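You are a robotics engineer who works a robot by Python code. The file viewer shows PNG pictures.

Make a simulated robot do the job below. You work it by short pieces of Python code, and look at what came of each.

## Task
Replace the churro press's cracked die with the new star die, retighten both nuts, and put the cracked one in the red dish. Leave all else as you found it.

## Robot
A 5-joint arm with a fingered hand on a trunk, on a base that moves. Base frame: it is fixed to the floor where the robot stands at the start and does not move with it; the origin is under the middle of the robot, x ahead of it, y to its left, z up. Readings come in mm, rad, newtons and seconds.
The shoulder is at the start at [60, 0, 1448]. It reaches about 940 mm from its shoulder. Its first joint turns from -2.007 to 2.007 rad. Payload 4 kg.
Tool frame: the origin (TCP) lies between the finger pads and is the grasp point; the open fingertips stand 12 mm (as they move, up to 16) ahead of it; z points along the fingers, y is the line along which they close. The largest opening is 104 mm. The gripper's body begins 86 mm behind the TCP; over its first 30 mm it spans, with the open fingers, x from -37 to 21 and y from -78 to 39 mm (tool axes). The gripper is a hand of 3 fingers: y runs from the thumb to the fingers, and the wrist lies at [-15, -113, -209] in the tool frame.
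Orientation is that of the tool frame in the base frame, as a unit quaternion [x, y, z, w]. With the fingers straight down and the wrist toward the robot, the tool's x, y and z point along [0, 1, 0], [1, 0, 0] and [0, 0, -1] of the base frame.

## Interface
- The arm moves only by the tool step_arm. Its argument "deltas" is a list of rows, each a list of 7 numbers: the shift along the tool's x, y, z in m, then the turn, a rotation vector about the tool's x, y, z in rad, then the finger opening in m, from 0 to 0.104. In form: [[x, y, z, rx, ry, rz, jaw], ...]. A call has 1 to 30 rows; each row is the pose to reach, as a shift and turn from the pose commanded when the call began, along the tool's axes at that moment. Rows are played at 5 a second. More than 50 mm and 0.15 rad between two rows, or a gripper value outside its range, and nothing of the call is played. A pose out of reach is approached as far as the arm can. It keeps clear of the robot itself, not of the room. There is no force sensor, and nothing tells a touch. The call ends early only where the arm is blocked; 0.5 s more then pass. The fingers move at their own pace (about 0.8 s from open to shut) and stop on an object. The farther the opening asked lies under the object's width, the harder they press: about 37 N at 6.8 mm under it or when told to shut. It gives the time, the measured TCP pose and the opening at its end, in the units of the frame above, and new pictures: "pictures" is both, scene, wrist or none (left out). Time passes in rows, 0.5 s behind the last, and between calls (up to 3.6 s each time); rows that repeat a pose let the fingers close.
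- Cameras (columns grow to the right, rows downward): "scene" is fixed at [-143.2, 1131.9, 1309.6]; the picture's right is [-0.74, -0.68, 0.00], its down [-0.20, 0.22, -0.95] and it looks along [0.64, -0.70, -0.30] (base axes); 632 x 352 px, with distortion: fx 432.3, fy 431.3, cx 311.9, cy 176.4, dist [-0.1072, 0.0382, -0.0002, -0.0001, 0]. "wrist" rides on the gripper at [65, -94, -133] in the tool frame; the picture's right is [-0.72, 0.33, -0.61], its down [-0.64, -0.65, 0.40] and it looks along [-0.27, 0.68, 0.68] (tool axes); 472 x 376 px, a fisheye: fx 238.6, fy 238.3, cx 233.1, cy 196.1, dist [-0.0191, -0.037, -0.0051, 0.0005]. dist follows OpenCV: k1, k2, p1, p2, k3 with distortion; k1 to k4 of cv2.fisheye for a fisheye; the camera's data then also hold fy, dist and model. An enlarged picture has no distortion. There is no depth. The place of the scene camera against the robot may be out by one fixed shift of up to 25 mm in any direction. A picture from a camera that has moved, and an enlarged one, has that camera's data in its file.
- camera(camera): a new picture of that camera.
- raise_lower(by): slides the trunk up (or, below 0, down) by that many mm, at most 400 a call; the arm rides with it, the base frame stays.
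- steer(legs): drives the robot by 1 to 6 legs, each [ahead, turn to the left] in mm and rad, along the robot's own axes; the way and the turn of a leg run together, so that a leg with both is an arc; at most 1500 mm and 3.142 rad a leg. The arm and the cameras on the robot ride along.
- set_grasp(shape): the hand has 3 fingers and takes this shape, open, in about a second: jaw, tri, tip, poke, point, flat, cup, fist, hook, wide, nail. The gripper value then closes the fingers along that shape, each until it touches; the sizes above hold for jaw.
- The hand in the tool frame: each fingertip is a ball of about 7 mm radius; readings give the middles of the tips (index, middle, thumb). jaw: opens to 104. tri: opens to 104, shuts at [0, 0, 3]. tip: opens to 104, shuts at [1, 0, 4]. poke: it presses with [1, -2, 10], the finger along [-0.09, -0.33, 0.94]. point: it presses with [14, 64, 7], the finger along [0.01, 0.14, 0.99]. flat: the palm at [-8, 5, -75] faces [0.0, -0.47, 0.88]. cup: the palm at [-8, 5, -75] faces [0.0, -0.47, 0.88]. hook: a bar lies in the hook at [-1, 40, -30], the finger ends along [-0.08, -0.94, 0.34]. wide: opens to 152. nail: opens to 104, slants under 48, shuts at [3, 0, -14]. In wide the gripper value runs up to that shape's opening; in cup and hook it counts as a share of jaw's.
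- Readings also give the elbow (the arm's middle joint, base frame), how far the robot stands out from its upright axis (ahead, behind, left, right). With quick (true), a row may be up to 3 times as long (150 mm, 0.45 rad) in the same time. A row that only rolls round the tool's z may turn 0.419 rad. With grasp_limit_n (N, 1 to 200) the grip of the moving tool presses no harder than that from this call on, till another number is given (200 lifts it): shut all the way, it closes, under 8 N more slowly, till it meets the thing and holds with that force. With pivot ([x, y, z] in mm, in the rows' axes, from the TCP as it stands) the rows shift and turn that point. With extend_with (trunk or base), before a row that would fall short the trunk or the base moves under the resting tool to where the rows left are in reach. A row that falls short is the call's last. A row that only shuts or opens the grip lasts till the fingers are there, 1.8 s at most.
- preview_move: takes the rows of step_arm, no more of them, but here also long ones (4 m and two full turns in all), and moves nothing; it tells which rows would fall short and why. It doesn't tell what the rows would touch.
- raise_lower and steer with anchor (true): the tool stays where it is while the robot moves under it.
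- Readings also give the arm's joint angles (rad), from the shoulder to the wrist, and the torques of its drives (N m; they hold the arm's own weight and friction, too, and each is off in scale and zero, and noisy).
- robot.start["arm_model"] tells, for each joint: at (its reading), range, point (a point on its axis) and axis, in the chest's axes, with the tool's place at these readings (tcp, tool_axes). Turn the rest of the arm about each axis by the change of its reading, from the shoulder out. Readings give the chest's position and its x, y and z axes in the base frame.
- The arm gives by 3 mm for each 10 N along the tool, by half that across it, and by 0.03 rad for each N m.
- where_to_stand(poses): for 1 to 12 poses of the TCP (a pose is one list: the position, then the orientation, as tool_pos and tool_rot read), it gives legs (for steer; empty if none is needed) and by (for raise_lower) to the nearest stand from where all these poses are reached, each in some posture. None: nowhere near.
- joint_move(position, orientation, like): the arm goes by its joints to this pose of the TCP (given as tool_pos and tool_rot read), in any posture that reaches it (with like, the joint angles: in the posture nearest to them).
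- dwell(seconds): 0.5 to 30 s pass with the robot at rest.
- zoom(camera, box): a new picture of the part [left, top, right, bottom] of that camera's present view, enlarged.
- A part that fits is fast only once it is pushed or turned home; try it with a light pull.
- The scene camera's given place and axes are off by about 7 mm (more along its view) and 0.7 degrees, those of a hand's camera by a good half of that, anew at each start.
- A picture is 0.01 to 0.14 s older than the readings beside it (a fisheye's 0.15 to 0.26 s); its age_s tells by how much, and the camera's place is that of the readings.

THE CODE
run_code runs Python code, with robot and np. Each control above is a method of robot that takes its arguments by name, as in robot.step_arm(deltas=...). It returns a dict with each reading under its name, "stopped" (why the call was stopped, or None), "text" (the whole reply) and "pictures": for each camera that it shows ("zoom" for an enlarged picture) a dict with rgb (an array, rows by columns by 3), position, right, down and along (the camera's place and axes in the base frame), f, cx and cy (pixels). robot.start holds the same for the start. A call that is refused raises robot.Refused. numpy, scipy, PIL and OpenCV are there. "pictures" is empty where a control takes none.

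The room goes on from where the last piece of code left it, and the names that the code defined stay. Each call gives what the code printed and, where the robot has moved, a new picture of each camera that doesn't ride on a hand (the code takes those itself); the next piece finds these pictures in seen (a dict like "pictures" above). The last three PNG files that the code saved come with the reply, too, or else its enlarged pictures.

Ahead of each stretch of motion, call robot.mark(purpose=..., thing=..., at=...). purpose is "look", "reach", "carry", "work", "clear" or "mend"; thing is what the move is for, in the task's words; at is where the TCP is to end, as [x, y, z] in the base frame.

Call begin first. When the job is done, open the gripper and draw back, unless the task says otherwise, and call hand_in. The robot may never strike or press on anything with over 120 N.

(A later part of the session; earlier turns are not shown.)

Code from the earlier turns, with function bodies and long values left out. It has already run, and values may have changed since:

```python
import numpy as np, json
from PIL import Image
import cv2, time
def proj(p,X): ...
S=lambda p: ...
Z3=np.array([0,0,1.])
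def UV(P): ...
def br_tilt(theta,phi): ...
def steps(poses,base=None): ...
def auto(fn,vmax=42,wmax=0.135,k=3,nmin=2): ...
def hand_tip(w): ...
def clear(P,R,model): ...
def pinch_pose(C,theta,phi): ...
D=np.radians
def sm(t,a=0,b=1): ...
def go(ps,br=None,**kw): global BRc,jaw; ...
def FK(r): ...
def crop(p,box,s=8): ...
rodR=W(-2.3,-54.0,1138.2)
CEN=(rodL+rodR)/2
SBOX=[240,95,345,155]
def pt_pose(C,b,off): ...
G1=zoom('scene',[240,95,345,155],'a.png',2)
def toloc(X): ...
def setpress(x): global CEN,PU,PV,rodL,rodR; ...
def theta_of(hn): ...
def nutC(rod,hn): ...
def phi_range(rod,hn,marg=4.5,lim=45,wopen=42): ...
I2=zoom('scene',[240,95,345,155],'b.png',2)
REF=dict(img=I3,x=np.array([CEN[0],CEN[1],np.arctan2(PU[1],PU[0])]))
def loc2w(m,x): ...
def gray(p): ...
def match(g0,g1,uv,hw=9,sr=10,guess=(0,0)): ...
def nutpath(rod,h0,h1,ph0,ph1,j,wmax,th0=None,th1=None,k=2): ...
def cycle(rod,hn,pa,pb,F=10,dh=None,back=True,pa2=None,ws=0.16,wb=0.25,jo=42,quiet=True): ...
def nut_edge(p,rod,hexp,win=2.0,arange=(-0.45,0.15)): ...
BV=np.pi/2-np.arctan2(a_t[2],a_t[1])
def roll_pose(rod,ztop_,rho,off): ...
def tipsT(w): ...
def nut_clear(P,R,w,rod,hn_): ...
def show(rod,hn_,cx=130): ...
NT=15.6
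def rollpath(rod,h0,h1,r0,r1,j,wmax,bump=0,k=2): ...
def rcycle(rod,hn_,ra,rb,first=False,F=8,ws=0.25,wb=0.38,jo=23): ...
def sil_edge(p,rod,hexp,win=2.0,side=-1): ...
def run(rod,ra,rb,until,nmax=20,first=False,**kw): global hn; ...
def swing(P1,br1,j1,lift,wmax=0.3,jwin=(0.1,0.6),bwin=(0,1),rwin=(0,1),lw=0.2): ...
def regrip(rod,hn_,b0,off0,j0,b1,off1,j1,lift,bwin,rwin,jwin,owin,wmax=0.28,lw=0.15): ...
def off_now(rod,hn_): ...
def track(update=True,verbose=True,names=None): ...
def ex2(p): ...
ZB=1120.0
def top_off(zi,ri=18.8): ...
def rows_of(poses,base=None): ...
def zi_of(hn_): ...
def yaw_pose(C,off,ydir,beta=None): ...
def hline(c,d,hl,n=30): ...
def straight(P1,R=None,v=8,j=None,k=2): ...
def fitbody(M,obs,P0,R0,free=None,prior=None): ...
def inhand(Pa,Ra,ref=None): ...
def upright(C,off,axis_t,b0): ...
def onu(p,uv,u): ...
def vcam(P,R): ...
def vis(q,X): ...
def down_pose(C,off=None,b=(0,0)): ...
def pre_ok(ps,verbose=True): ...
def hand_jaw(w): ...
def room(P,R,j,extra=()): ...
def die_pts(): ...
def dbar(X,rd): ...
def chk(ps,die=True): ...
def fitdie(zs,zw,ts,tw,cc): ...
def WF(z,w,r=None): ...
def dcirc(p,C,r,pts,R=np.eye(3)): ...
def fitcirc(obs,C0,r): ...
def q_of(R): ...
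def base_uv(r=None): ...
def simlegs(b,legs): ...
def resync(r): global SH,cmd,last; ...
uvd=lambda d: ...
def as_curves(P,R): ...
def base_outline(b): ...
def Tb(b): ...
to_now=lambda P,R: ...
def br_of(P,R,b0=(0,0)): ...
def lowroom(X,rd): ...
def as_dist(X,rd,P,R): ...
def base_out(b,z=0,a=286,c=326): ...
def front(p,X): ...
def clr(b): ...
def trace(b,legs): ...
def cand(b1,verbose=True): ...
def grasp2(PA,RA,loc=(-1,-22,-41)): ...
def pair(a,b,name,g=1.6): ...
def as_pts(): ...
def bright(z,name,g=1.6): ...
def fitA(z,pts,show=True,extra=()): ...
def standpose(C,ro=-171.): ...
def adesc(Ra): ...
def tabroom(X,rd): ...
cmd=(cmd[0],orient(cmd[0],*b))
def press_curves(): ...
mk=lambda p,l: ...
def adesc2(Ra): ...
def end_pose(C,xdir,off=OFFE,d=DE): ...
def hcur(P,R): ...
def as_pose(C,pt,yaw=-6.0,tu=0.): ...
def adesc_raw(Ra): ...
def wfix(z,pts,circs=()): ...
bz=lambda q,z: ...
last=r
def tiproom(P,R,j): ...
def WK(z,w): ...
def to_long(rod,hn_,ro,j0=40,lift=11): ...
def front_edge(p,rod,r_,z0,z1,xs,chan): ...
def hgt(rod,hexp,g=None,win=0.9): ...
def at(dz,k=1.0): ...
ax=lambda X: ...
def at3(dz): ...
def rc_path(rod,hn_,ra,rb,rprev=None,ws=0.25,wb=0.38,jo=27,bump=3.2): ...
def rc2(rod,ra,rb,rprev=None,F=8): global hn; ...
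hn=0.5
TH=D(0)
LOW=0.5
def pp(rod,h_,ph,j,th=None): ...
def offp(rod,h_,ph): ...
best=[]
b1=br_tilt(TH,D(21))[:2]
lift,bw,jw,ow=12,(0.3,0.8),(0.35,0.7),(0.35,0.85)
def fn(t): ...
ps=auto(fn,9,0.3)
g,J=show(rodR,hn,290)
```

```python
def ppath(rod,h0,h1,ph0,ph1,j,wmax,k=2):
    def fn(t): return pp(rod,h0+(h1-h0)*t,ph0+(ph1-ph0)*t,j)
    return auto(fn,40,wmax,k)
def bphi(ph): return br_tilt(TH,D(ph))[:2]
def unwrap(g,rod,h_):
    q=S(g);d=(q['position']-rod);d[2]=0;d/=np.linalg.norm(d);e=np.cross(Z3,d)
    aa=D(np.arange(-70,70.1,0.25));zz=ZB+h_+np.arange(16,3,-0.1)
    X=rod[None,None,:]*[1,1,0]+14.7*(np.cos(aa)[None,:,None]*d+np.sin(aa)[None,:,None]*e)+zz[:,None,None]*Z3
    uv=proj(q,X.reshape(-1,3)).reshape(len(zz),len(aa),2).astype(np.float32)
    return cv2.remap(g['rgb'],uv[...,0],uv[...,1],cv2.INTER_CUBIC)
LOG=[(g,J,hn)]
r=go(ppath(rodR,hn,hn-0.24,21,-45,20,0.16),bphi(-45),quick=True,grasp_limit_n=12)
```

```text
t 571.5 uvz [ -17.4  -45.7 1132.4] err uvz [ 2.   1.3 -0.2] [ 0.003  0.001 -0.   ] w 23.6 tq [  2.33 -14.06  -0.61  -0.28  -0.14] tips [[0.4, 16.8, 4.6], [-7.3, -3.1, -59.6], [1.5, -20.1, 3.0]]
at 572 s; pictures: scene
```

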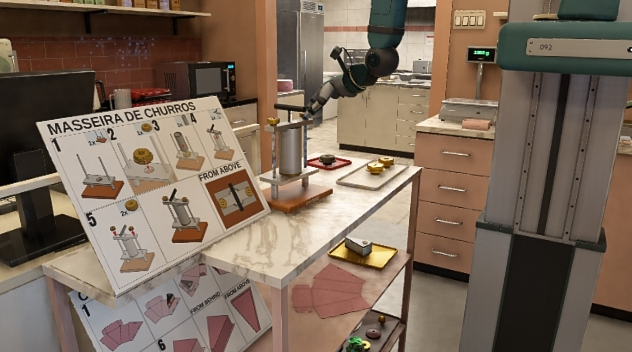

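```python
print(track(update=False))
g,J=show(rodR,0.26,290);print(hgt(rodR,0.26,g,0.55));LOG.append((g,J,0.26))
Image.fromarray(cv2.resize(np.vstack([unwrap(x[0],rodR,0.3) for x in LOG]),None,fx=2,fy=2)).save('c.png')
```

```text
press moved [ 0.05 -0.08 -0.  ] now [-12.1  15.4] -5.99 n 7 rms 0.16
[ 0.064 -0.069 -0.   ]
-0.29
at 572 s; pictures: b.png, a.png, c.png
```

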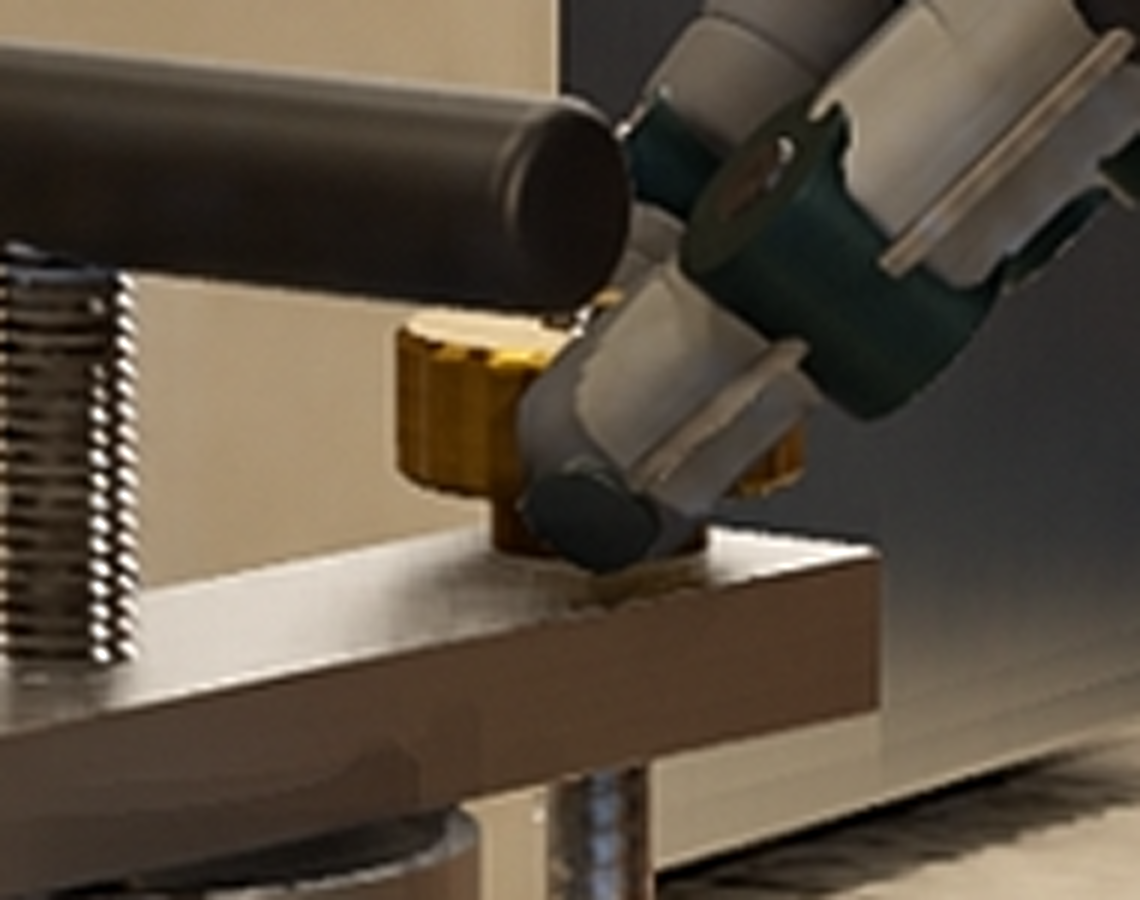

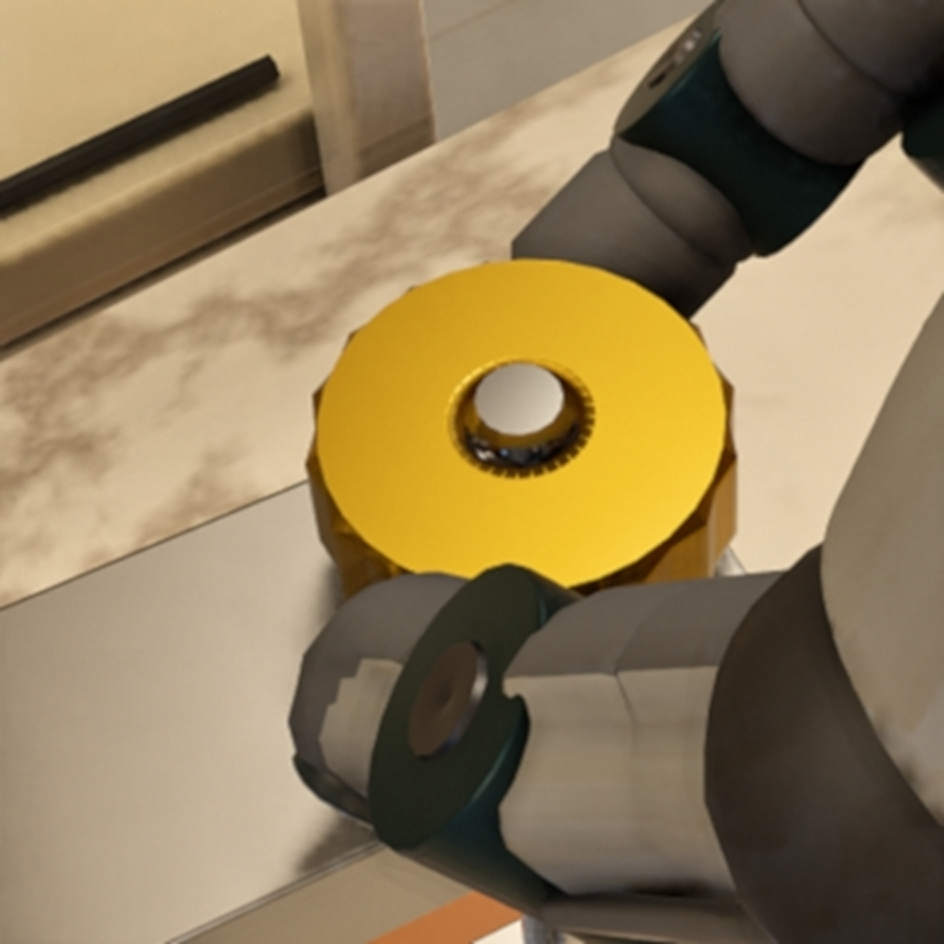

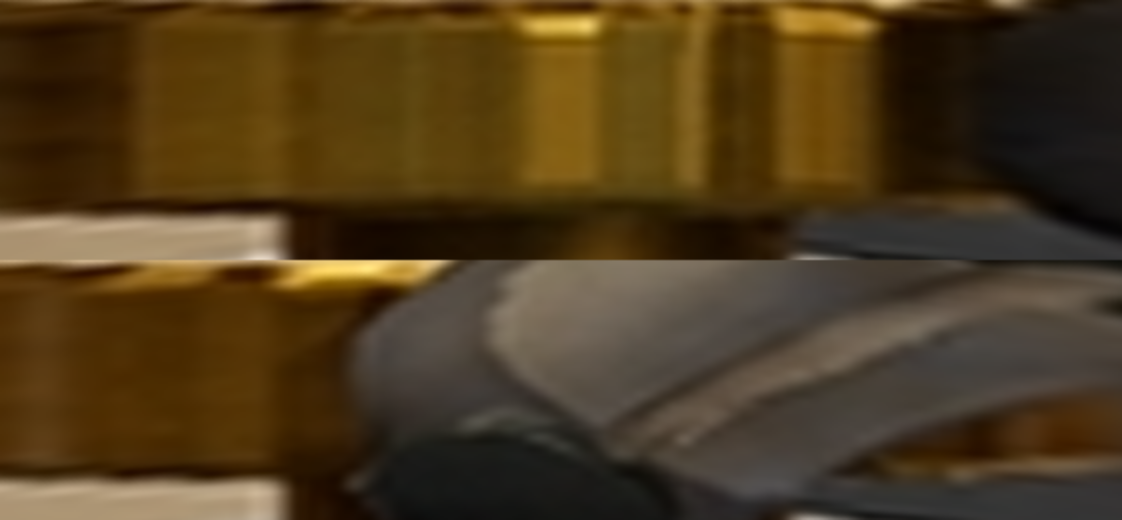

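```python
hn=0.26
def backswing(rod,h_,pfrom,pto,F,jo=40,close=True):
    ps=[(cmd[0],cmd[1],jo)]+ppath(rod,h_,h_,pfrom,pto,jo,0.25)
    if close: ps+=[pp(rod,h_,pto,20)]
    return go(ps,bphi(pto),quick=True,grasp_limit_n=F)
r=backswing(rodR,hn,-45,21,14)
```

```text
t 575.4 uvz [ -16.7  -40.9 1133.2] err uvz [ 0.6  1.5 -0.3] [ 0.002  0.003 -0.   ] w 23.6 tq [  1.9  -17.05  -3.76  -1.09  -0.06] tips [[-1.1, 18.1, 4.6], [-8.6, -4.3, -51.8], [1.5, -20.1, 3.0]]
at 575 s; pictures: scene
```

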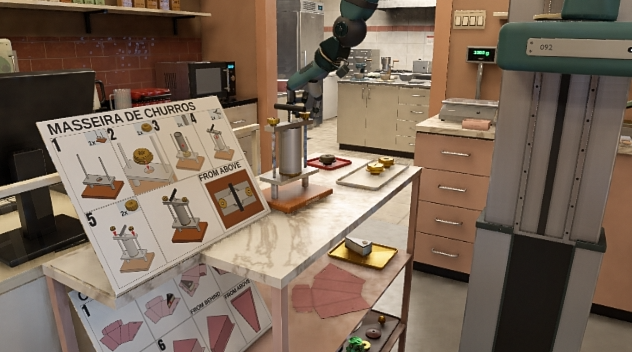

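```python
print(track(update=False))
g,J=show(rodR,0.26,290);print(hgt(rodR,0.26,g,0.55));LOG.append((g,J,0.26))
Image.fromarray(cv2.resize(np.vstack([unwrap(x[0],rodR,0.3) for x in (LOG[0],LOG[2])]),None,fx=2,fy=2)).save('c.png')
```

```text
press moved [ 0.01 -0.06 -0.01] now [-12.1  15.4] -6.0 n 7 rms 0.17
[ 0.026 -0.053 -0.   ]
0.79
at 575 s; pictures: b.png, a.png, c.png
```

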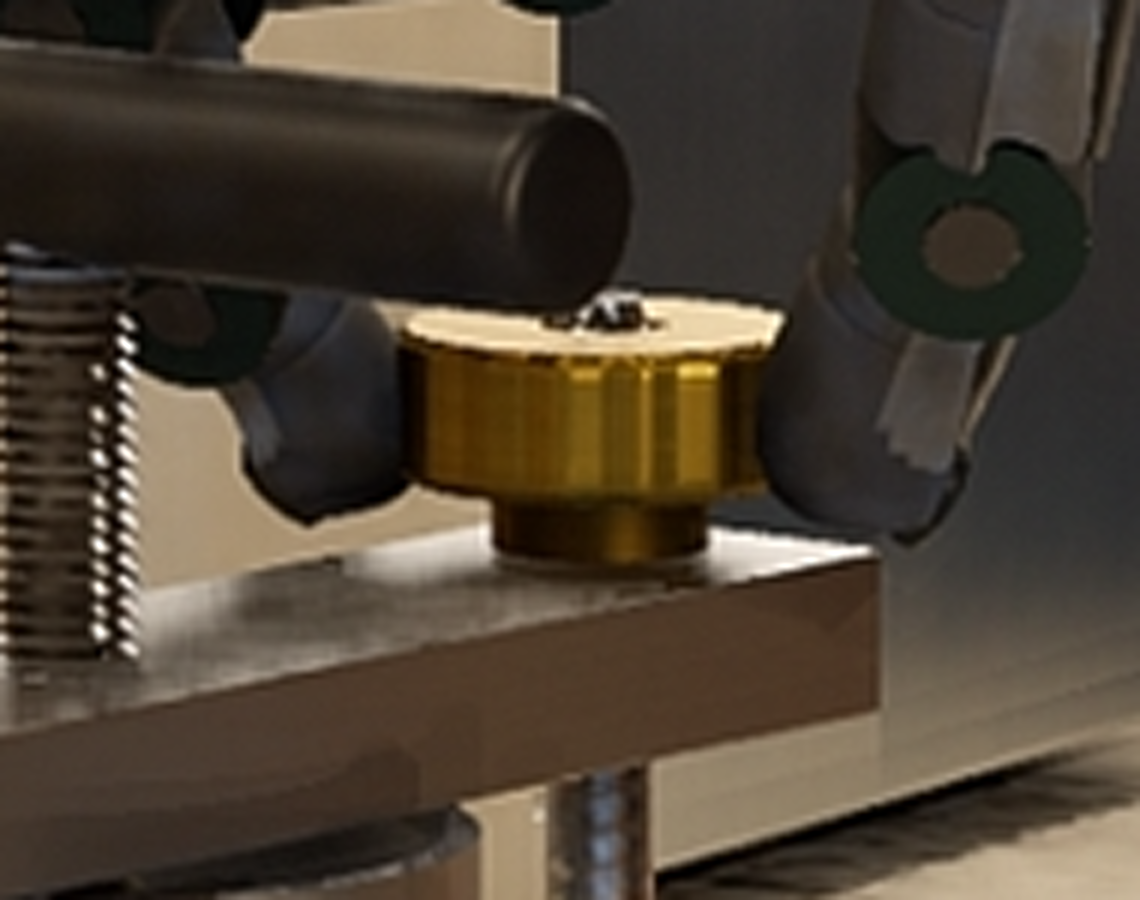

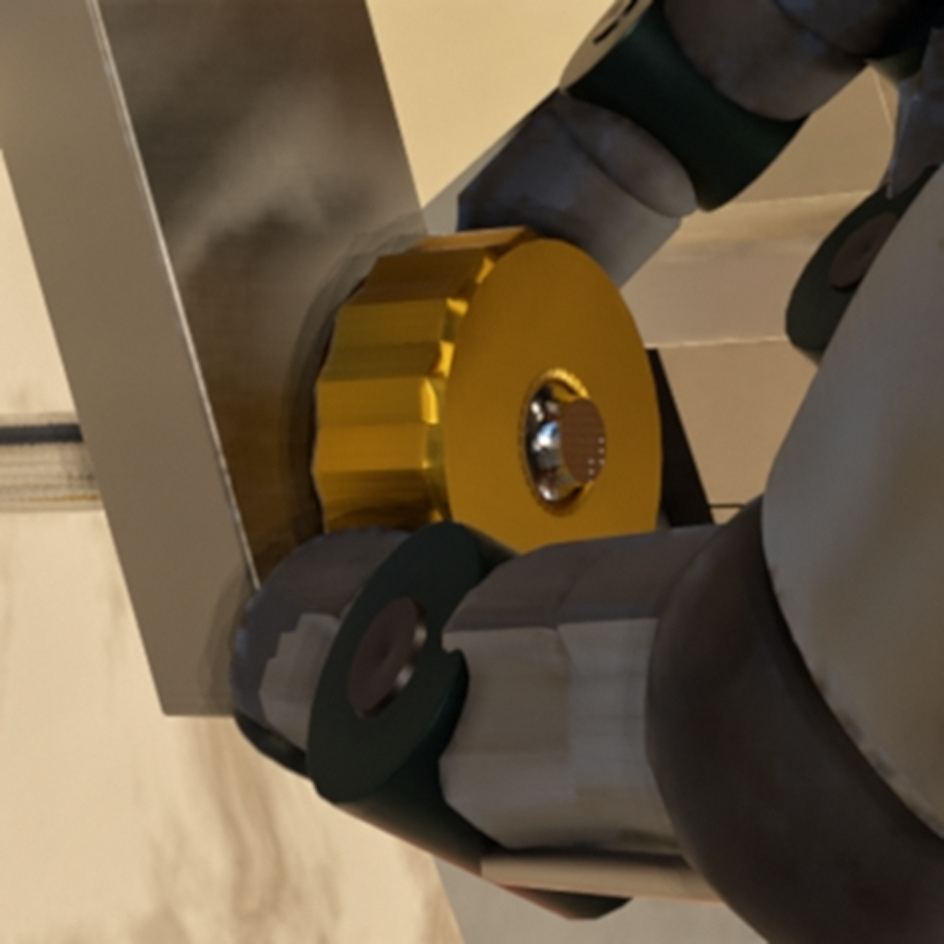

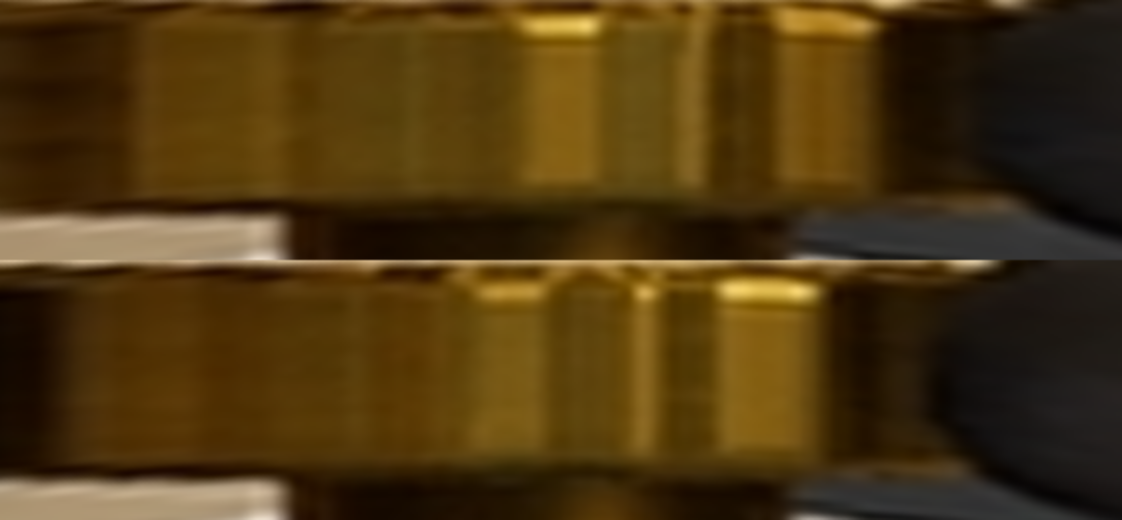

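```python
print(type(G1),type(I2),REF['x'],CEN,SBOX)
a=crop(G1,(290,50,480,200),5);b_=crop(g,(290,50,480,200),5)
Image.fromarray(np.hstack([a,b_])).save('b.png')
```

```text
<class 'dict'> <class 'dict'> [603.274 413.631   0.106] [ 602.915  413.638 1138.2  ] [240, 95, 345, 155]
at 575 s; pictures: b.png
```

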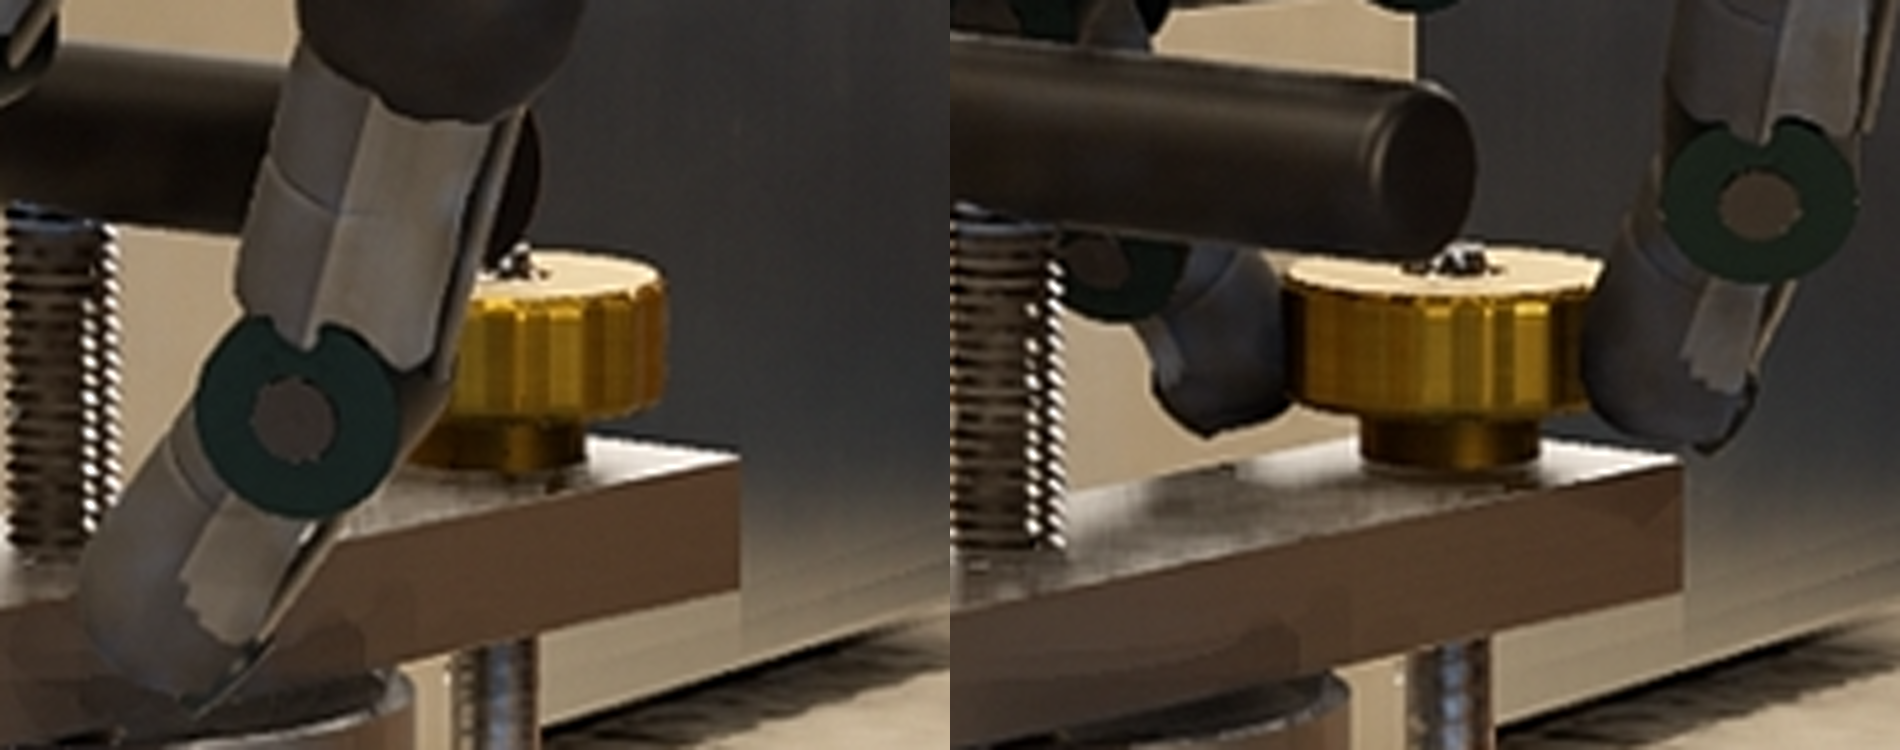

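```python
hn=0.28
r=go(ppath(rodR,hn,hn-0.22,21,-45,20,0.14),bphi(-45),quick=True,grasp_limit_n=14)
```

```text
t 578.7 uvz [ -16.2  -44.1 1130.1] err uvz [ 3.2  3.  -2.3] [-0.     0.005  0.004] w 20.8 tq [  4.95 -13.4    1.16   0.2   -0.26] tips [[-1.1, 18.1, 4.6], [-9.3, -2.0, -59.1], [1.5, -20.1, 3.0]]
at 579 s; pictures: scene
```

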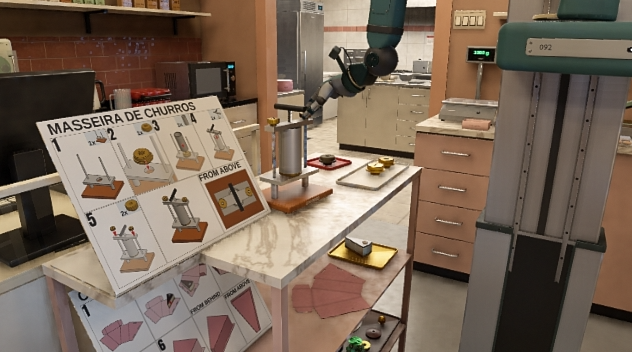

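```python
print(track(update=False))
g,J=show(rodR,0.06,290);LOG.append((g,J,0.06))
Image.fromarray(cv2.resize(np.vstack([unwrap(x[0],rodR,0.3) for x in (LOG[1],LOG[3])]),None,fx=2,fy=2)).save('c.png')
print(last['joint torques'])
```

```text
press moved [ 0.04 -0.11 -0.02] now [-12.1  15.4] -6.01 n 7 rms 0.16
[ 0.059 -0.097 -0.   ]
[4.95, -13.4, -0.93, 1.16, -0.03, 0.2, -0.26]
at 579 s; pictures: b.png, a.png, c.png
```

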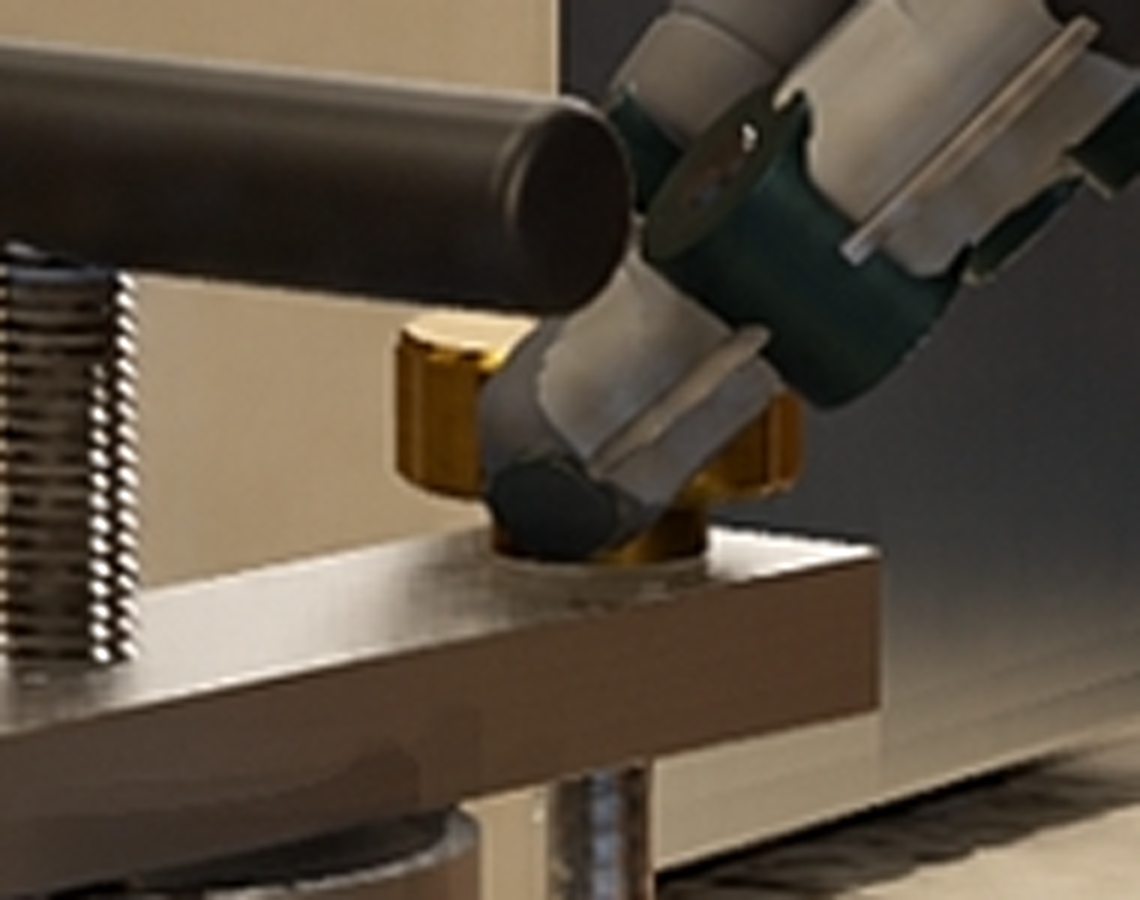

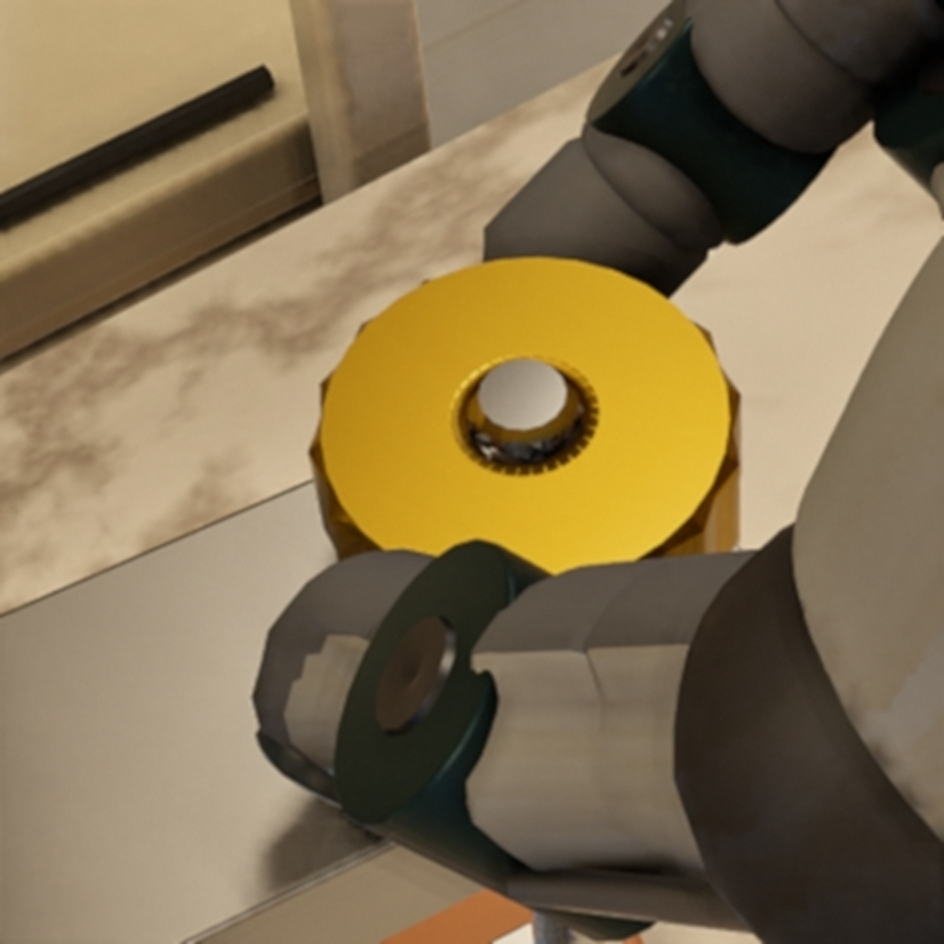

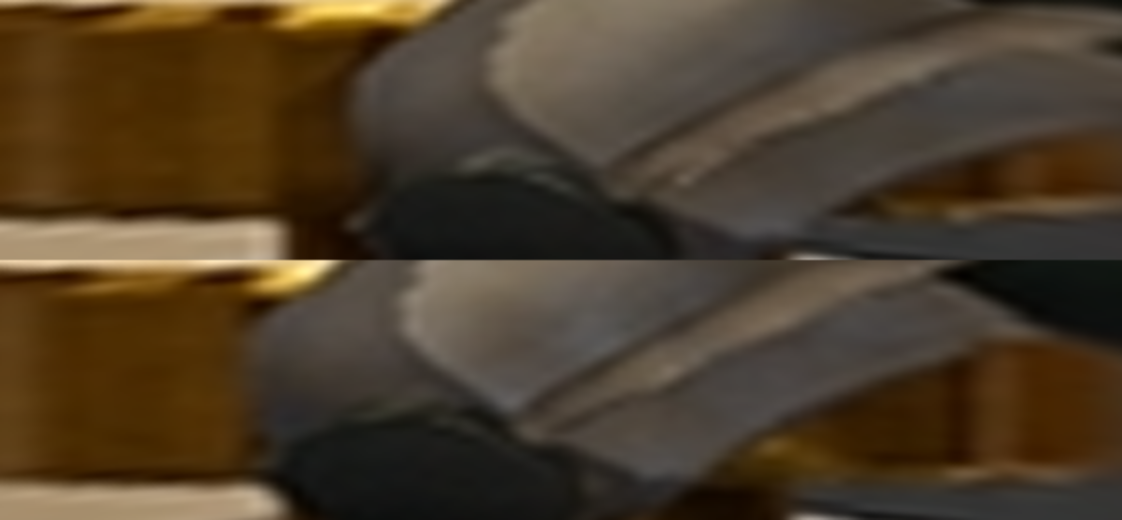

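```python
hn=0.08
r=backswing(rodR,hn,-45,17,37)
```

```text
t 582.4 uvz [ -17.6  -42.4 1130.6] err uvz [-0.4  0.3 -2.7] [ 0.002 -0.001  0.001] w 21.8 tq [  0.31 -17.55  -4.76  -1.14   0.04] tips [[0.3, 16.4, 3.4], [-9.0, -4.0, -50.8], [-0.4, -17.6, 2.4]]
at 582 s; pictures: scene
```

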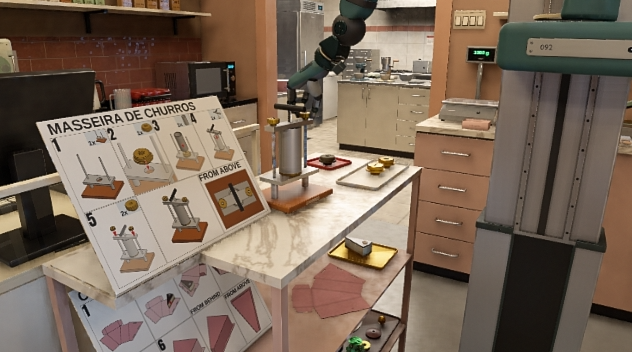

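```python
print(track(update=False))
g,J=show(rodR,0.06,290);LOG.append((g,J,0.06))
Image.fromarray(cv2.resize(np.vstack([unwrap(x[0],rodR,0.3) for x in (LOG[0],LOG[2],LOG[4])]),None,fx=2,fy=2)).save('c.png')
print(last['joint torques'])
```

```text
press moved [-0.01 -0.    0.01] now [-12.2  15.5] -5.98 n 7 rms 0.28
[-0.008 -0.004  0.   ]
[0.31, -17.55, -1.04, -4.76, 0.0, -1.14, 0.04]
at 582 s; pictures: b.png, a.png, c.png
```

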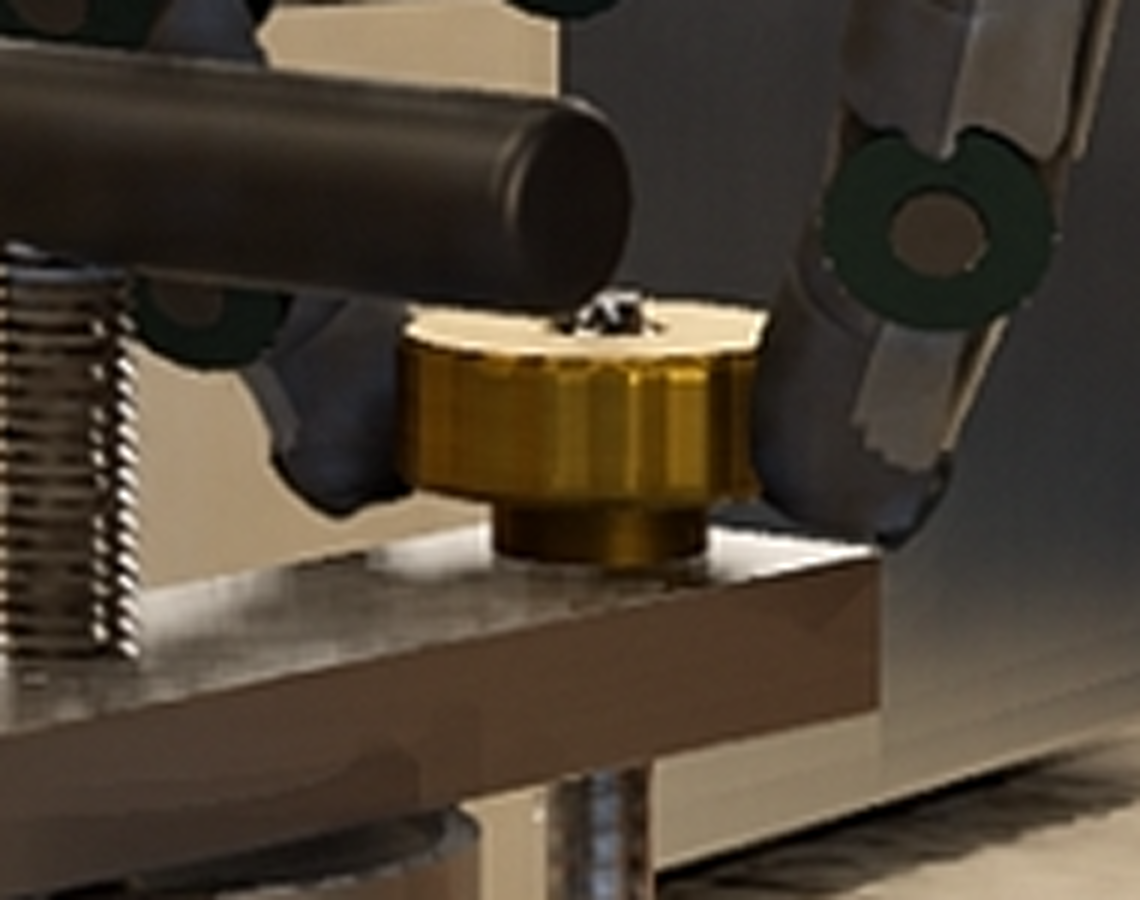

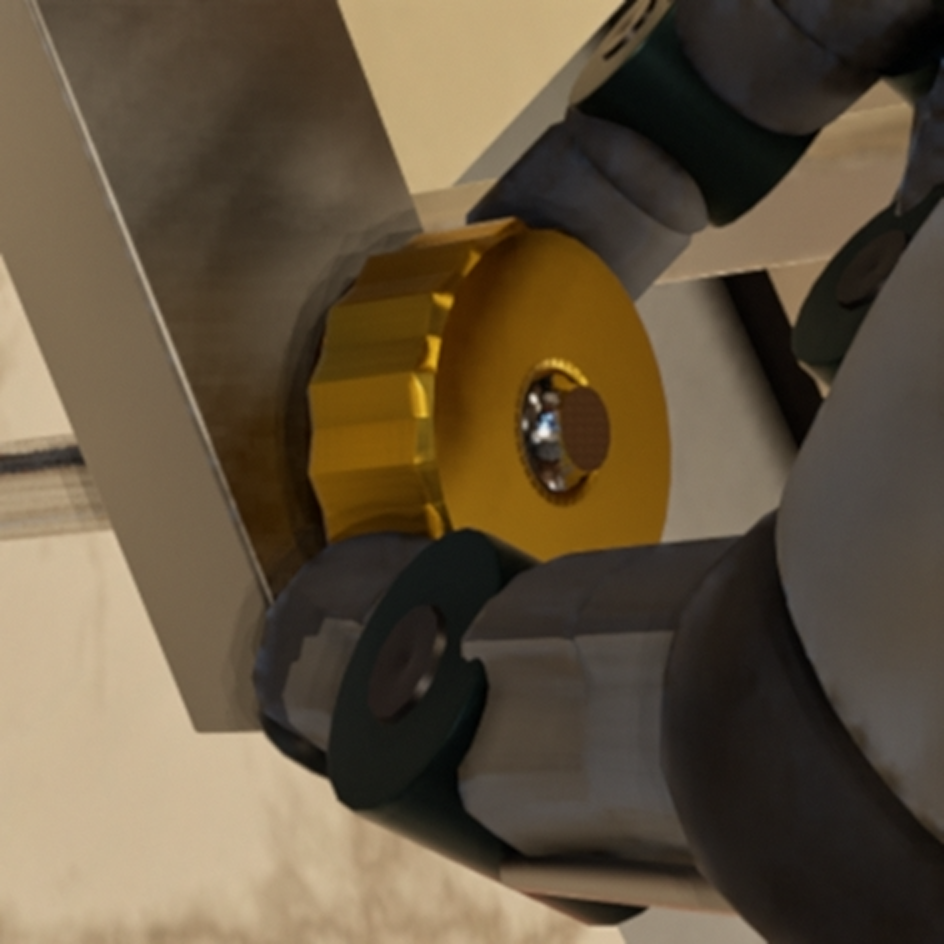

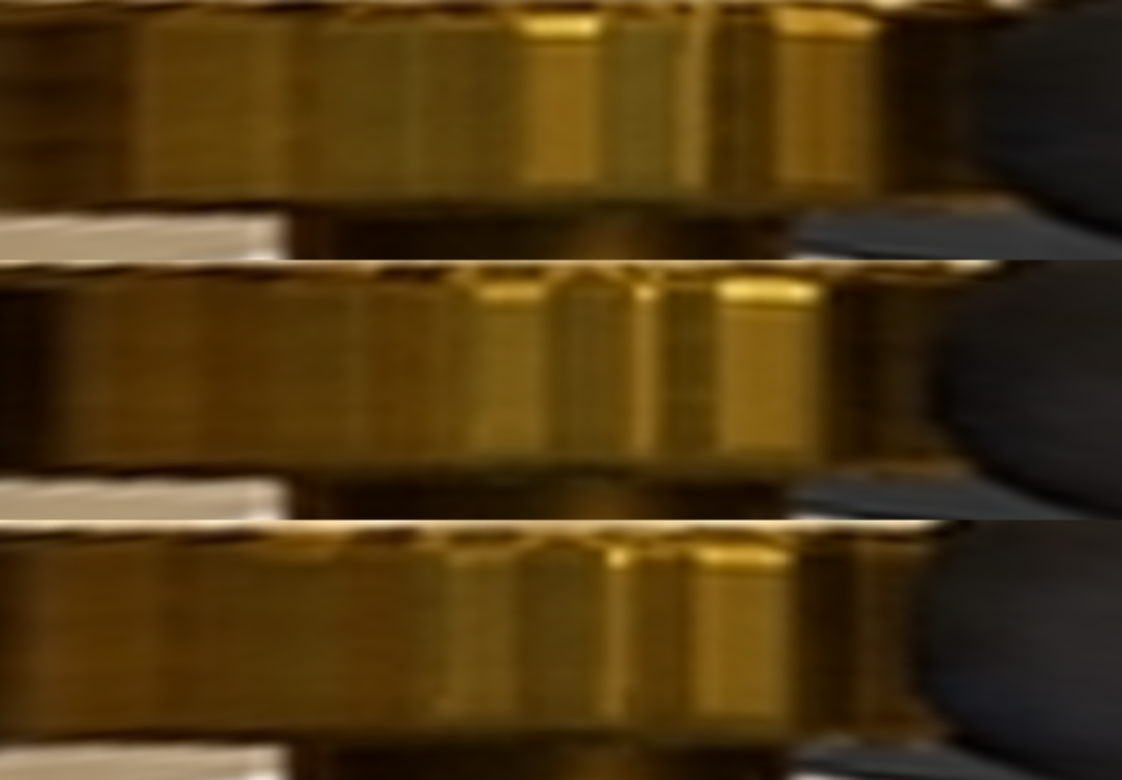

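```python
PHI=17
def tight(rod,p1,dh=0.04,w=0.1):
    global PHI,hn
    r=go(ppath(rod,hn,hn-dh,PHI,p1,20,w,k=1),bphi(p1),grasp_limit_n=37);PHI=p1;hn-=dh;return r
def chk(rod,cx,n=3):
    print(track(update=False))
    g,J=show(rod,0.0,cx);LOG.append((g,J,hn))
    Image.fromarray(cv2.resize(np.vstack([unwrap(x[0],rod,0.3) for x in LOG[-n:]]),None,fx=2,fy=2)).save('c.png')
    print(last['joint torques'])
r=tight(rodR,6)
```

```text
t 583.7 uvz [ -16.4  -43.  1131.4] err uvz [ 0.5  0.7 -2. ] [-0.    -0.     0.002] w 22.3 tq [  0.5  -16.39  -4.37  -0.77   0.02] tips [[-0.7, 18.5, 3.9], [-9.2, -1.9, -59.2], [-0.5, -18.7, 3.3]]
at 584 s; pictures: scene
```

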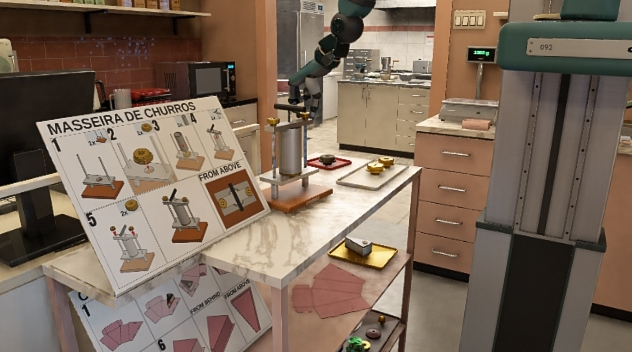

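```python
chk(rodR,290,2)
```

```text
press moved [-0.01 -0.01 -0.  ] now [-12.2  15.5] -5.99 n 7 rms 0.23
[-0.008 -0.009 -0.   ]
[0.5, -16.39, -0.99, -4.37, -0.01, -0.77, 0.02]
at 584 s; pictures: b.png, a.png, c.png
```

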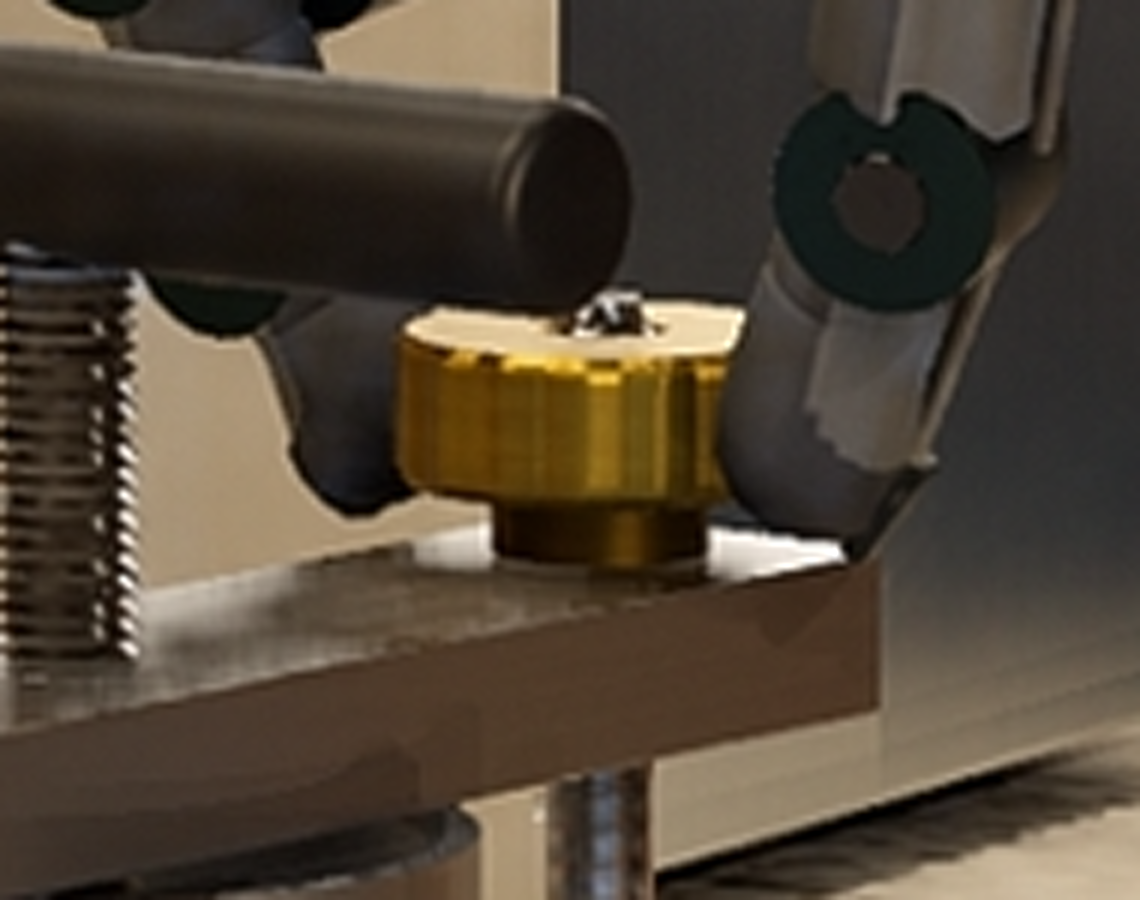

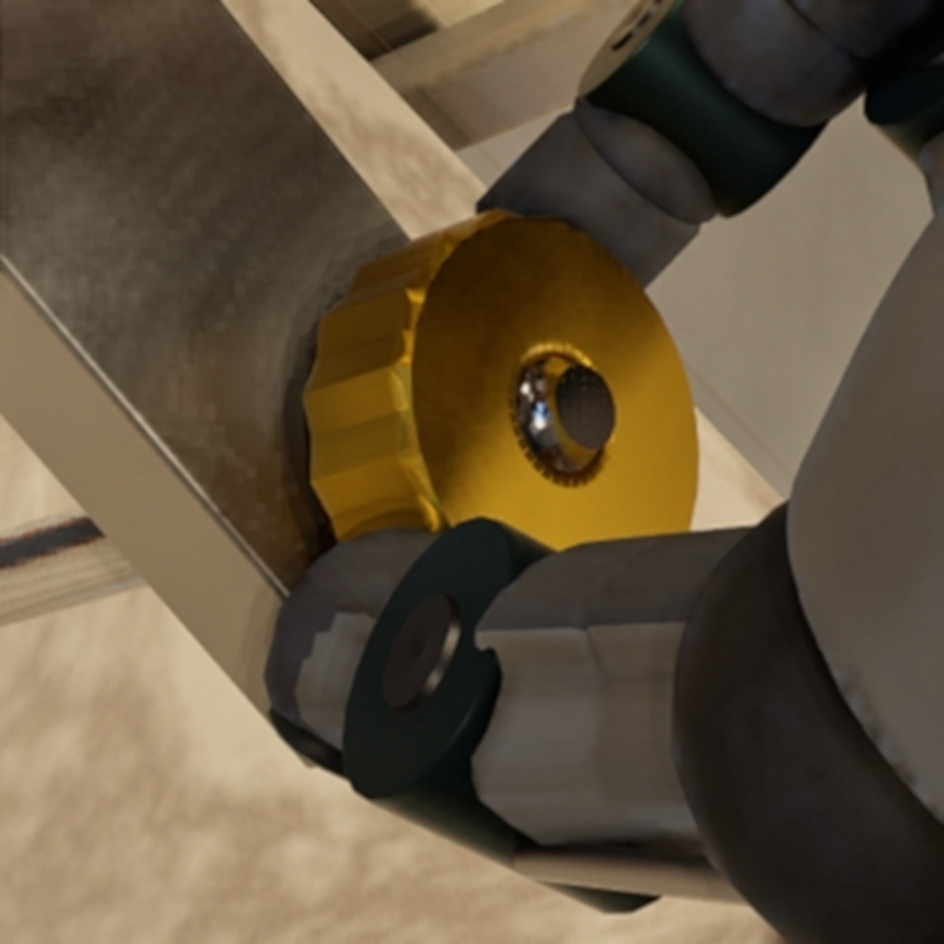

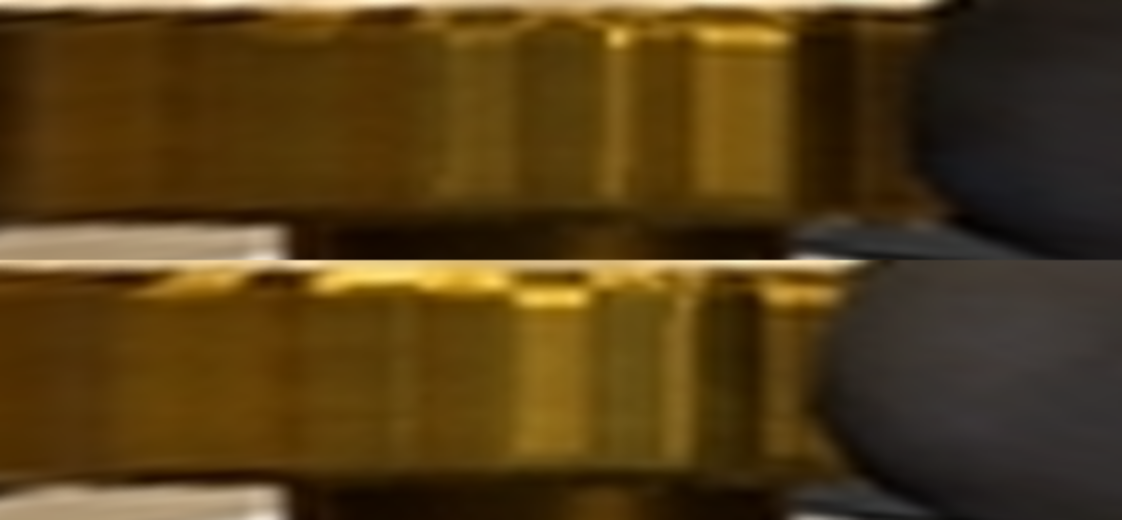

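```python
r=tight(rodR,-6)
```

```text
t 585.0 uvz [ -17.1  -44.7 1130.1] err uvz [-0.1  0.3 -3.3] [-0.001  0.003  0.   ] w 22.8 tq [  1.72 -16.58  -4.25  -0.72  -0.05] tips [[0.7, 17.4, 3.5], [-9.2, -1.9, -59.2], [1.6, -18.6, 3.0]]
at 585 s; pictures: scene
```

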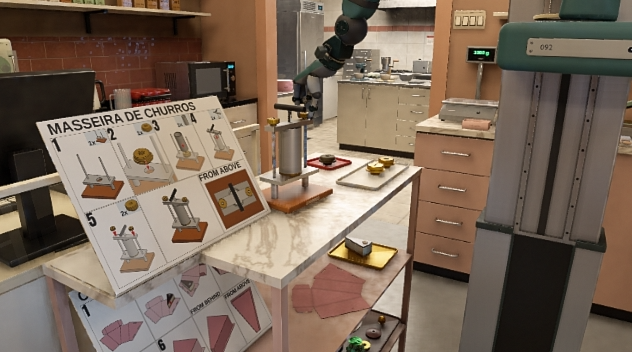

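```python
chk(rodR,290,3)
```

```text
press moved [ 0.01 -0.    0.01] now [-12.1  15.5] -5.98 n 7 rms 0.24
[ 0.011 -0.001  0.   ]
[1.72, -16.58, -0.9, -4.25, -0.02, -0.72, -0.05]
at 585 s; pictures: b.png, a.png, c.png
```

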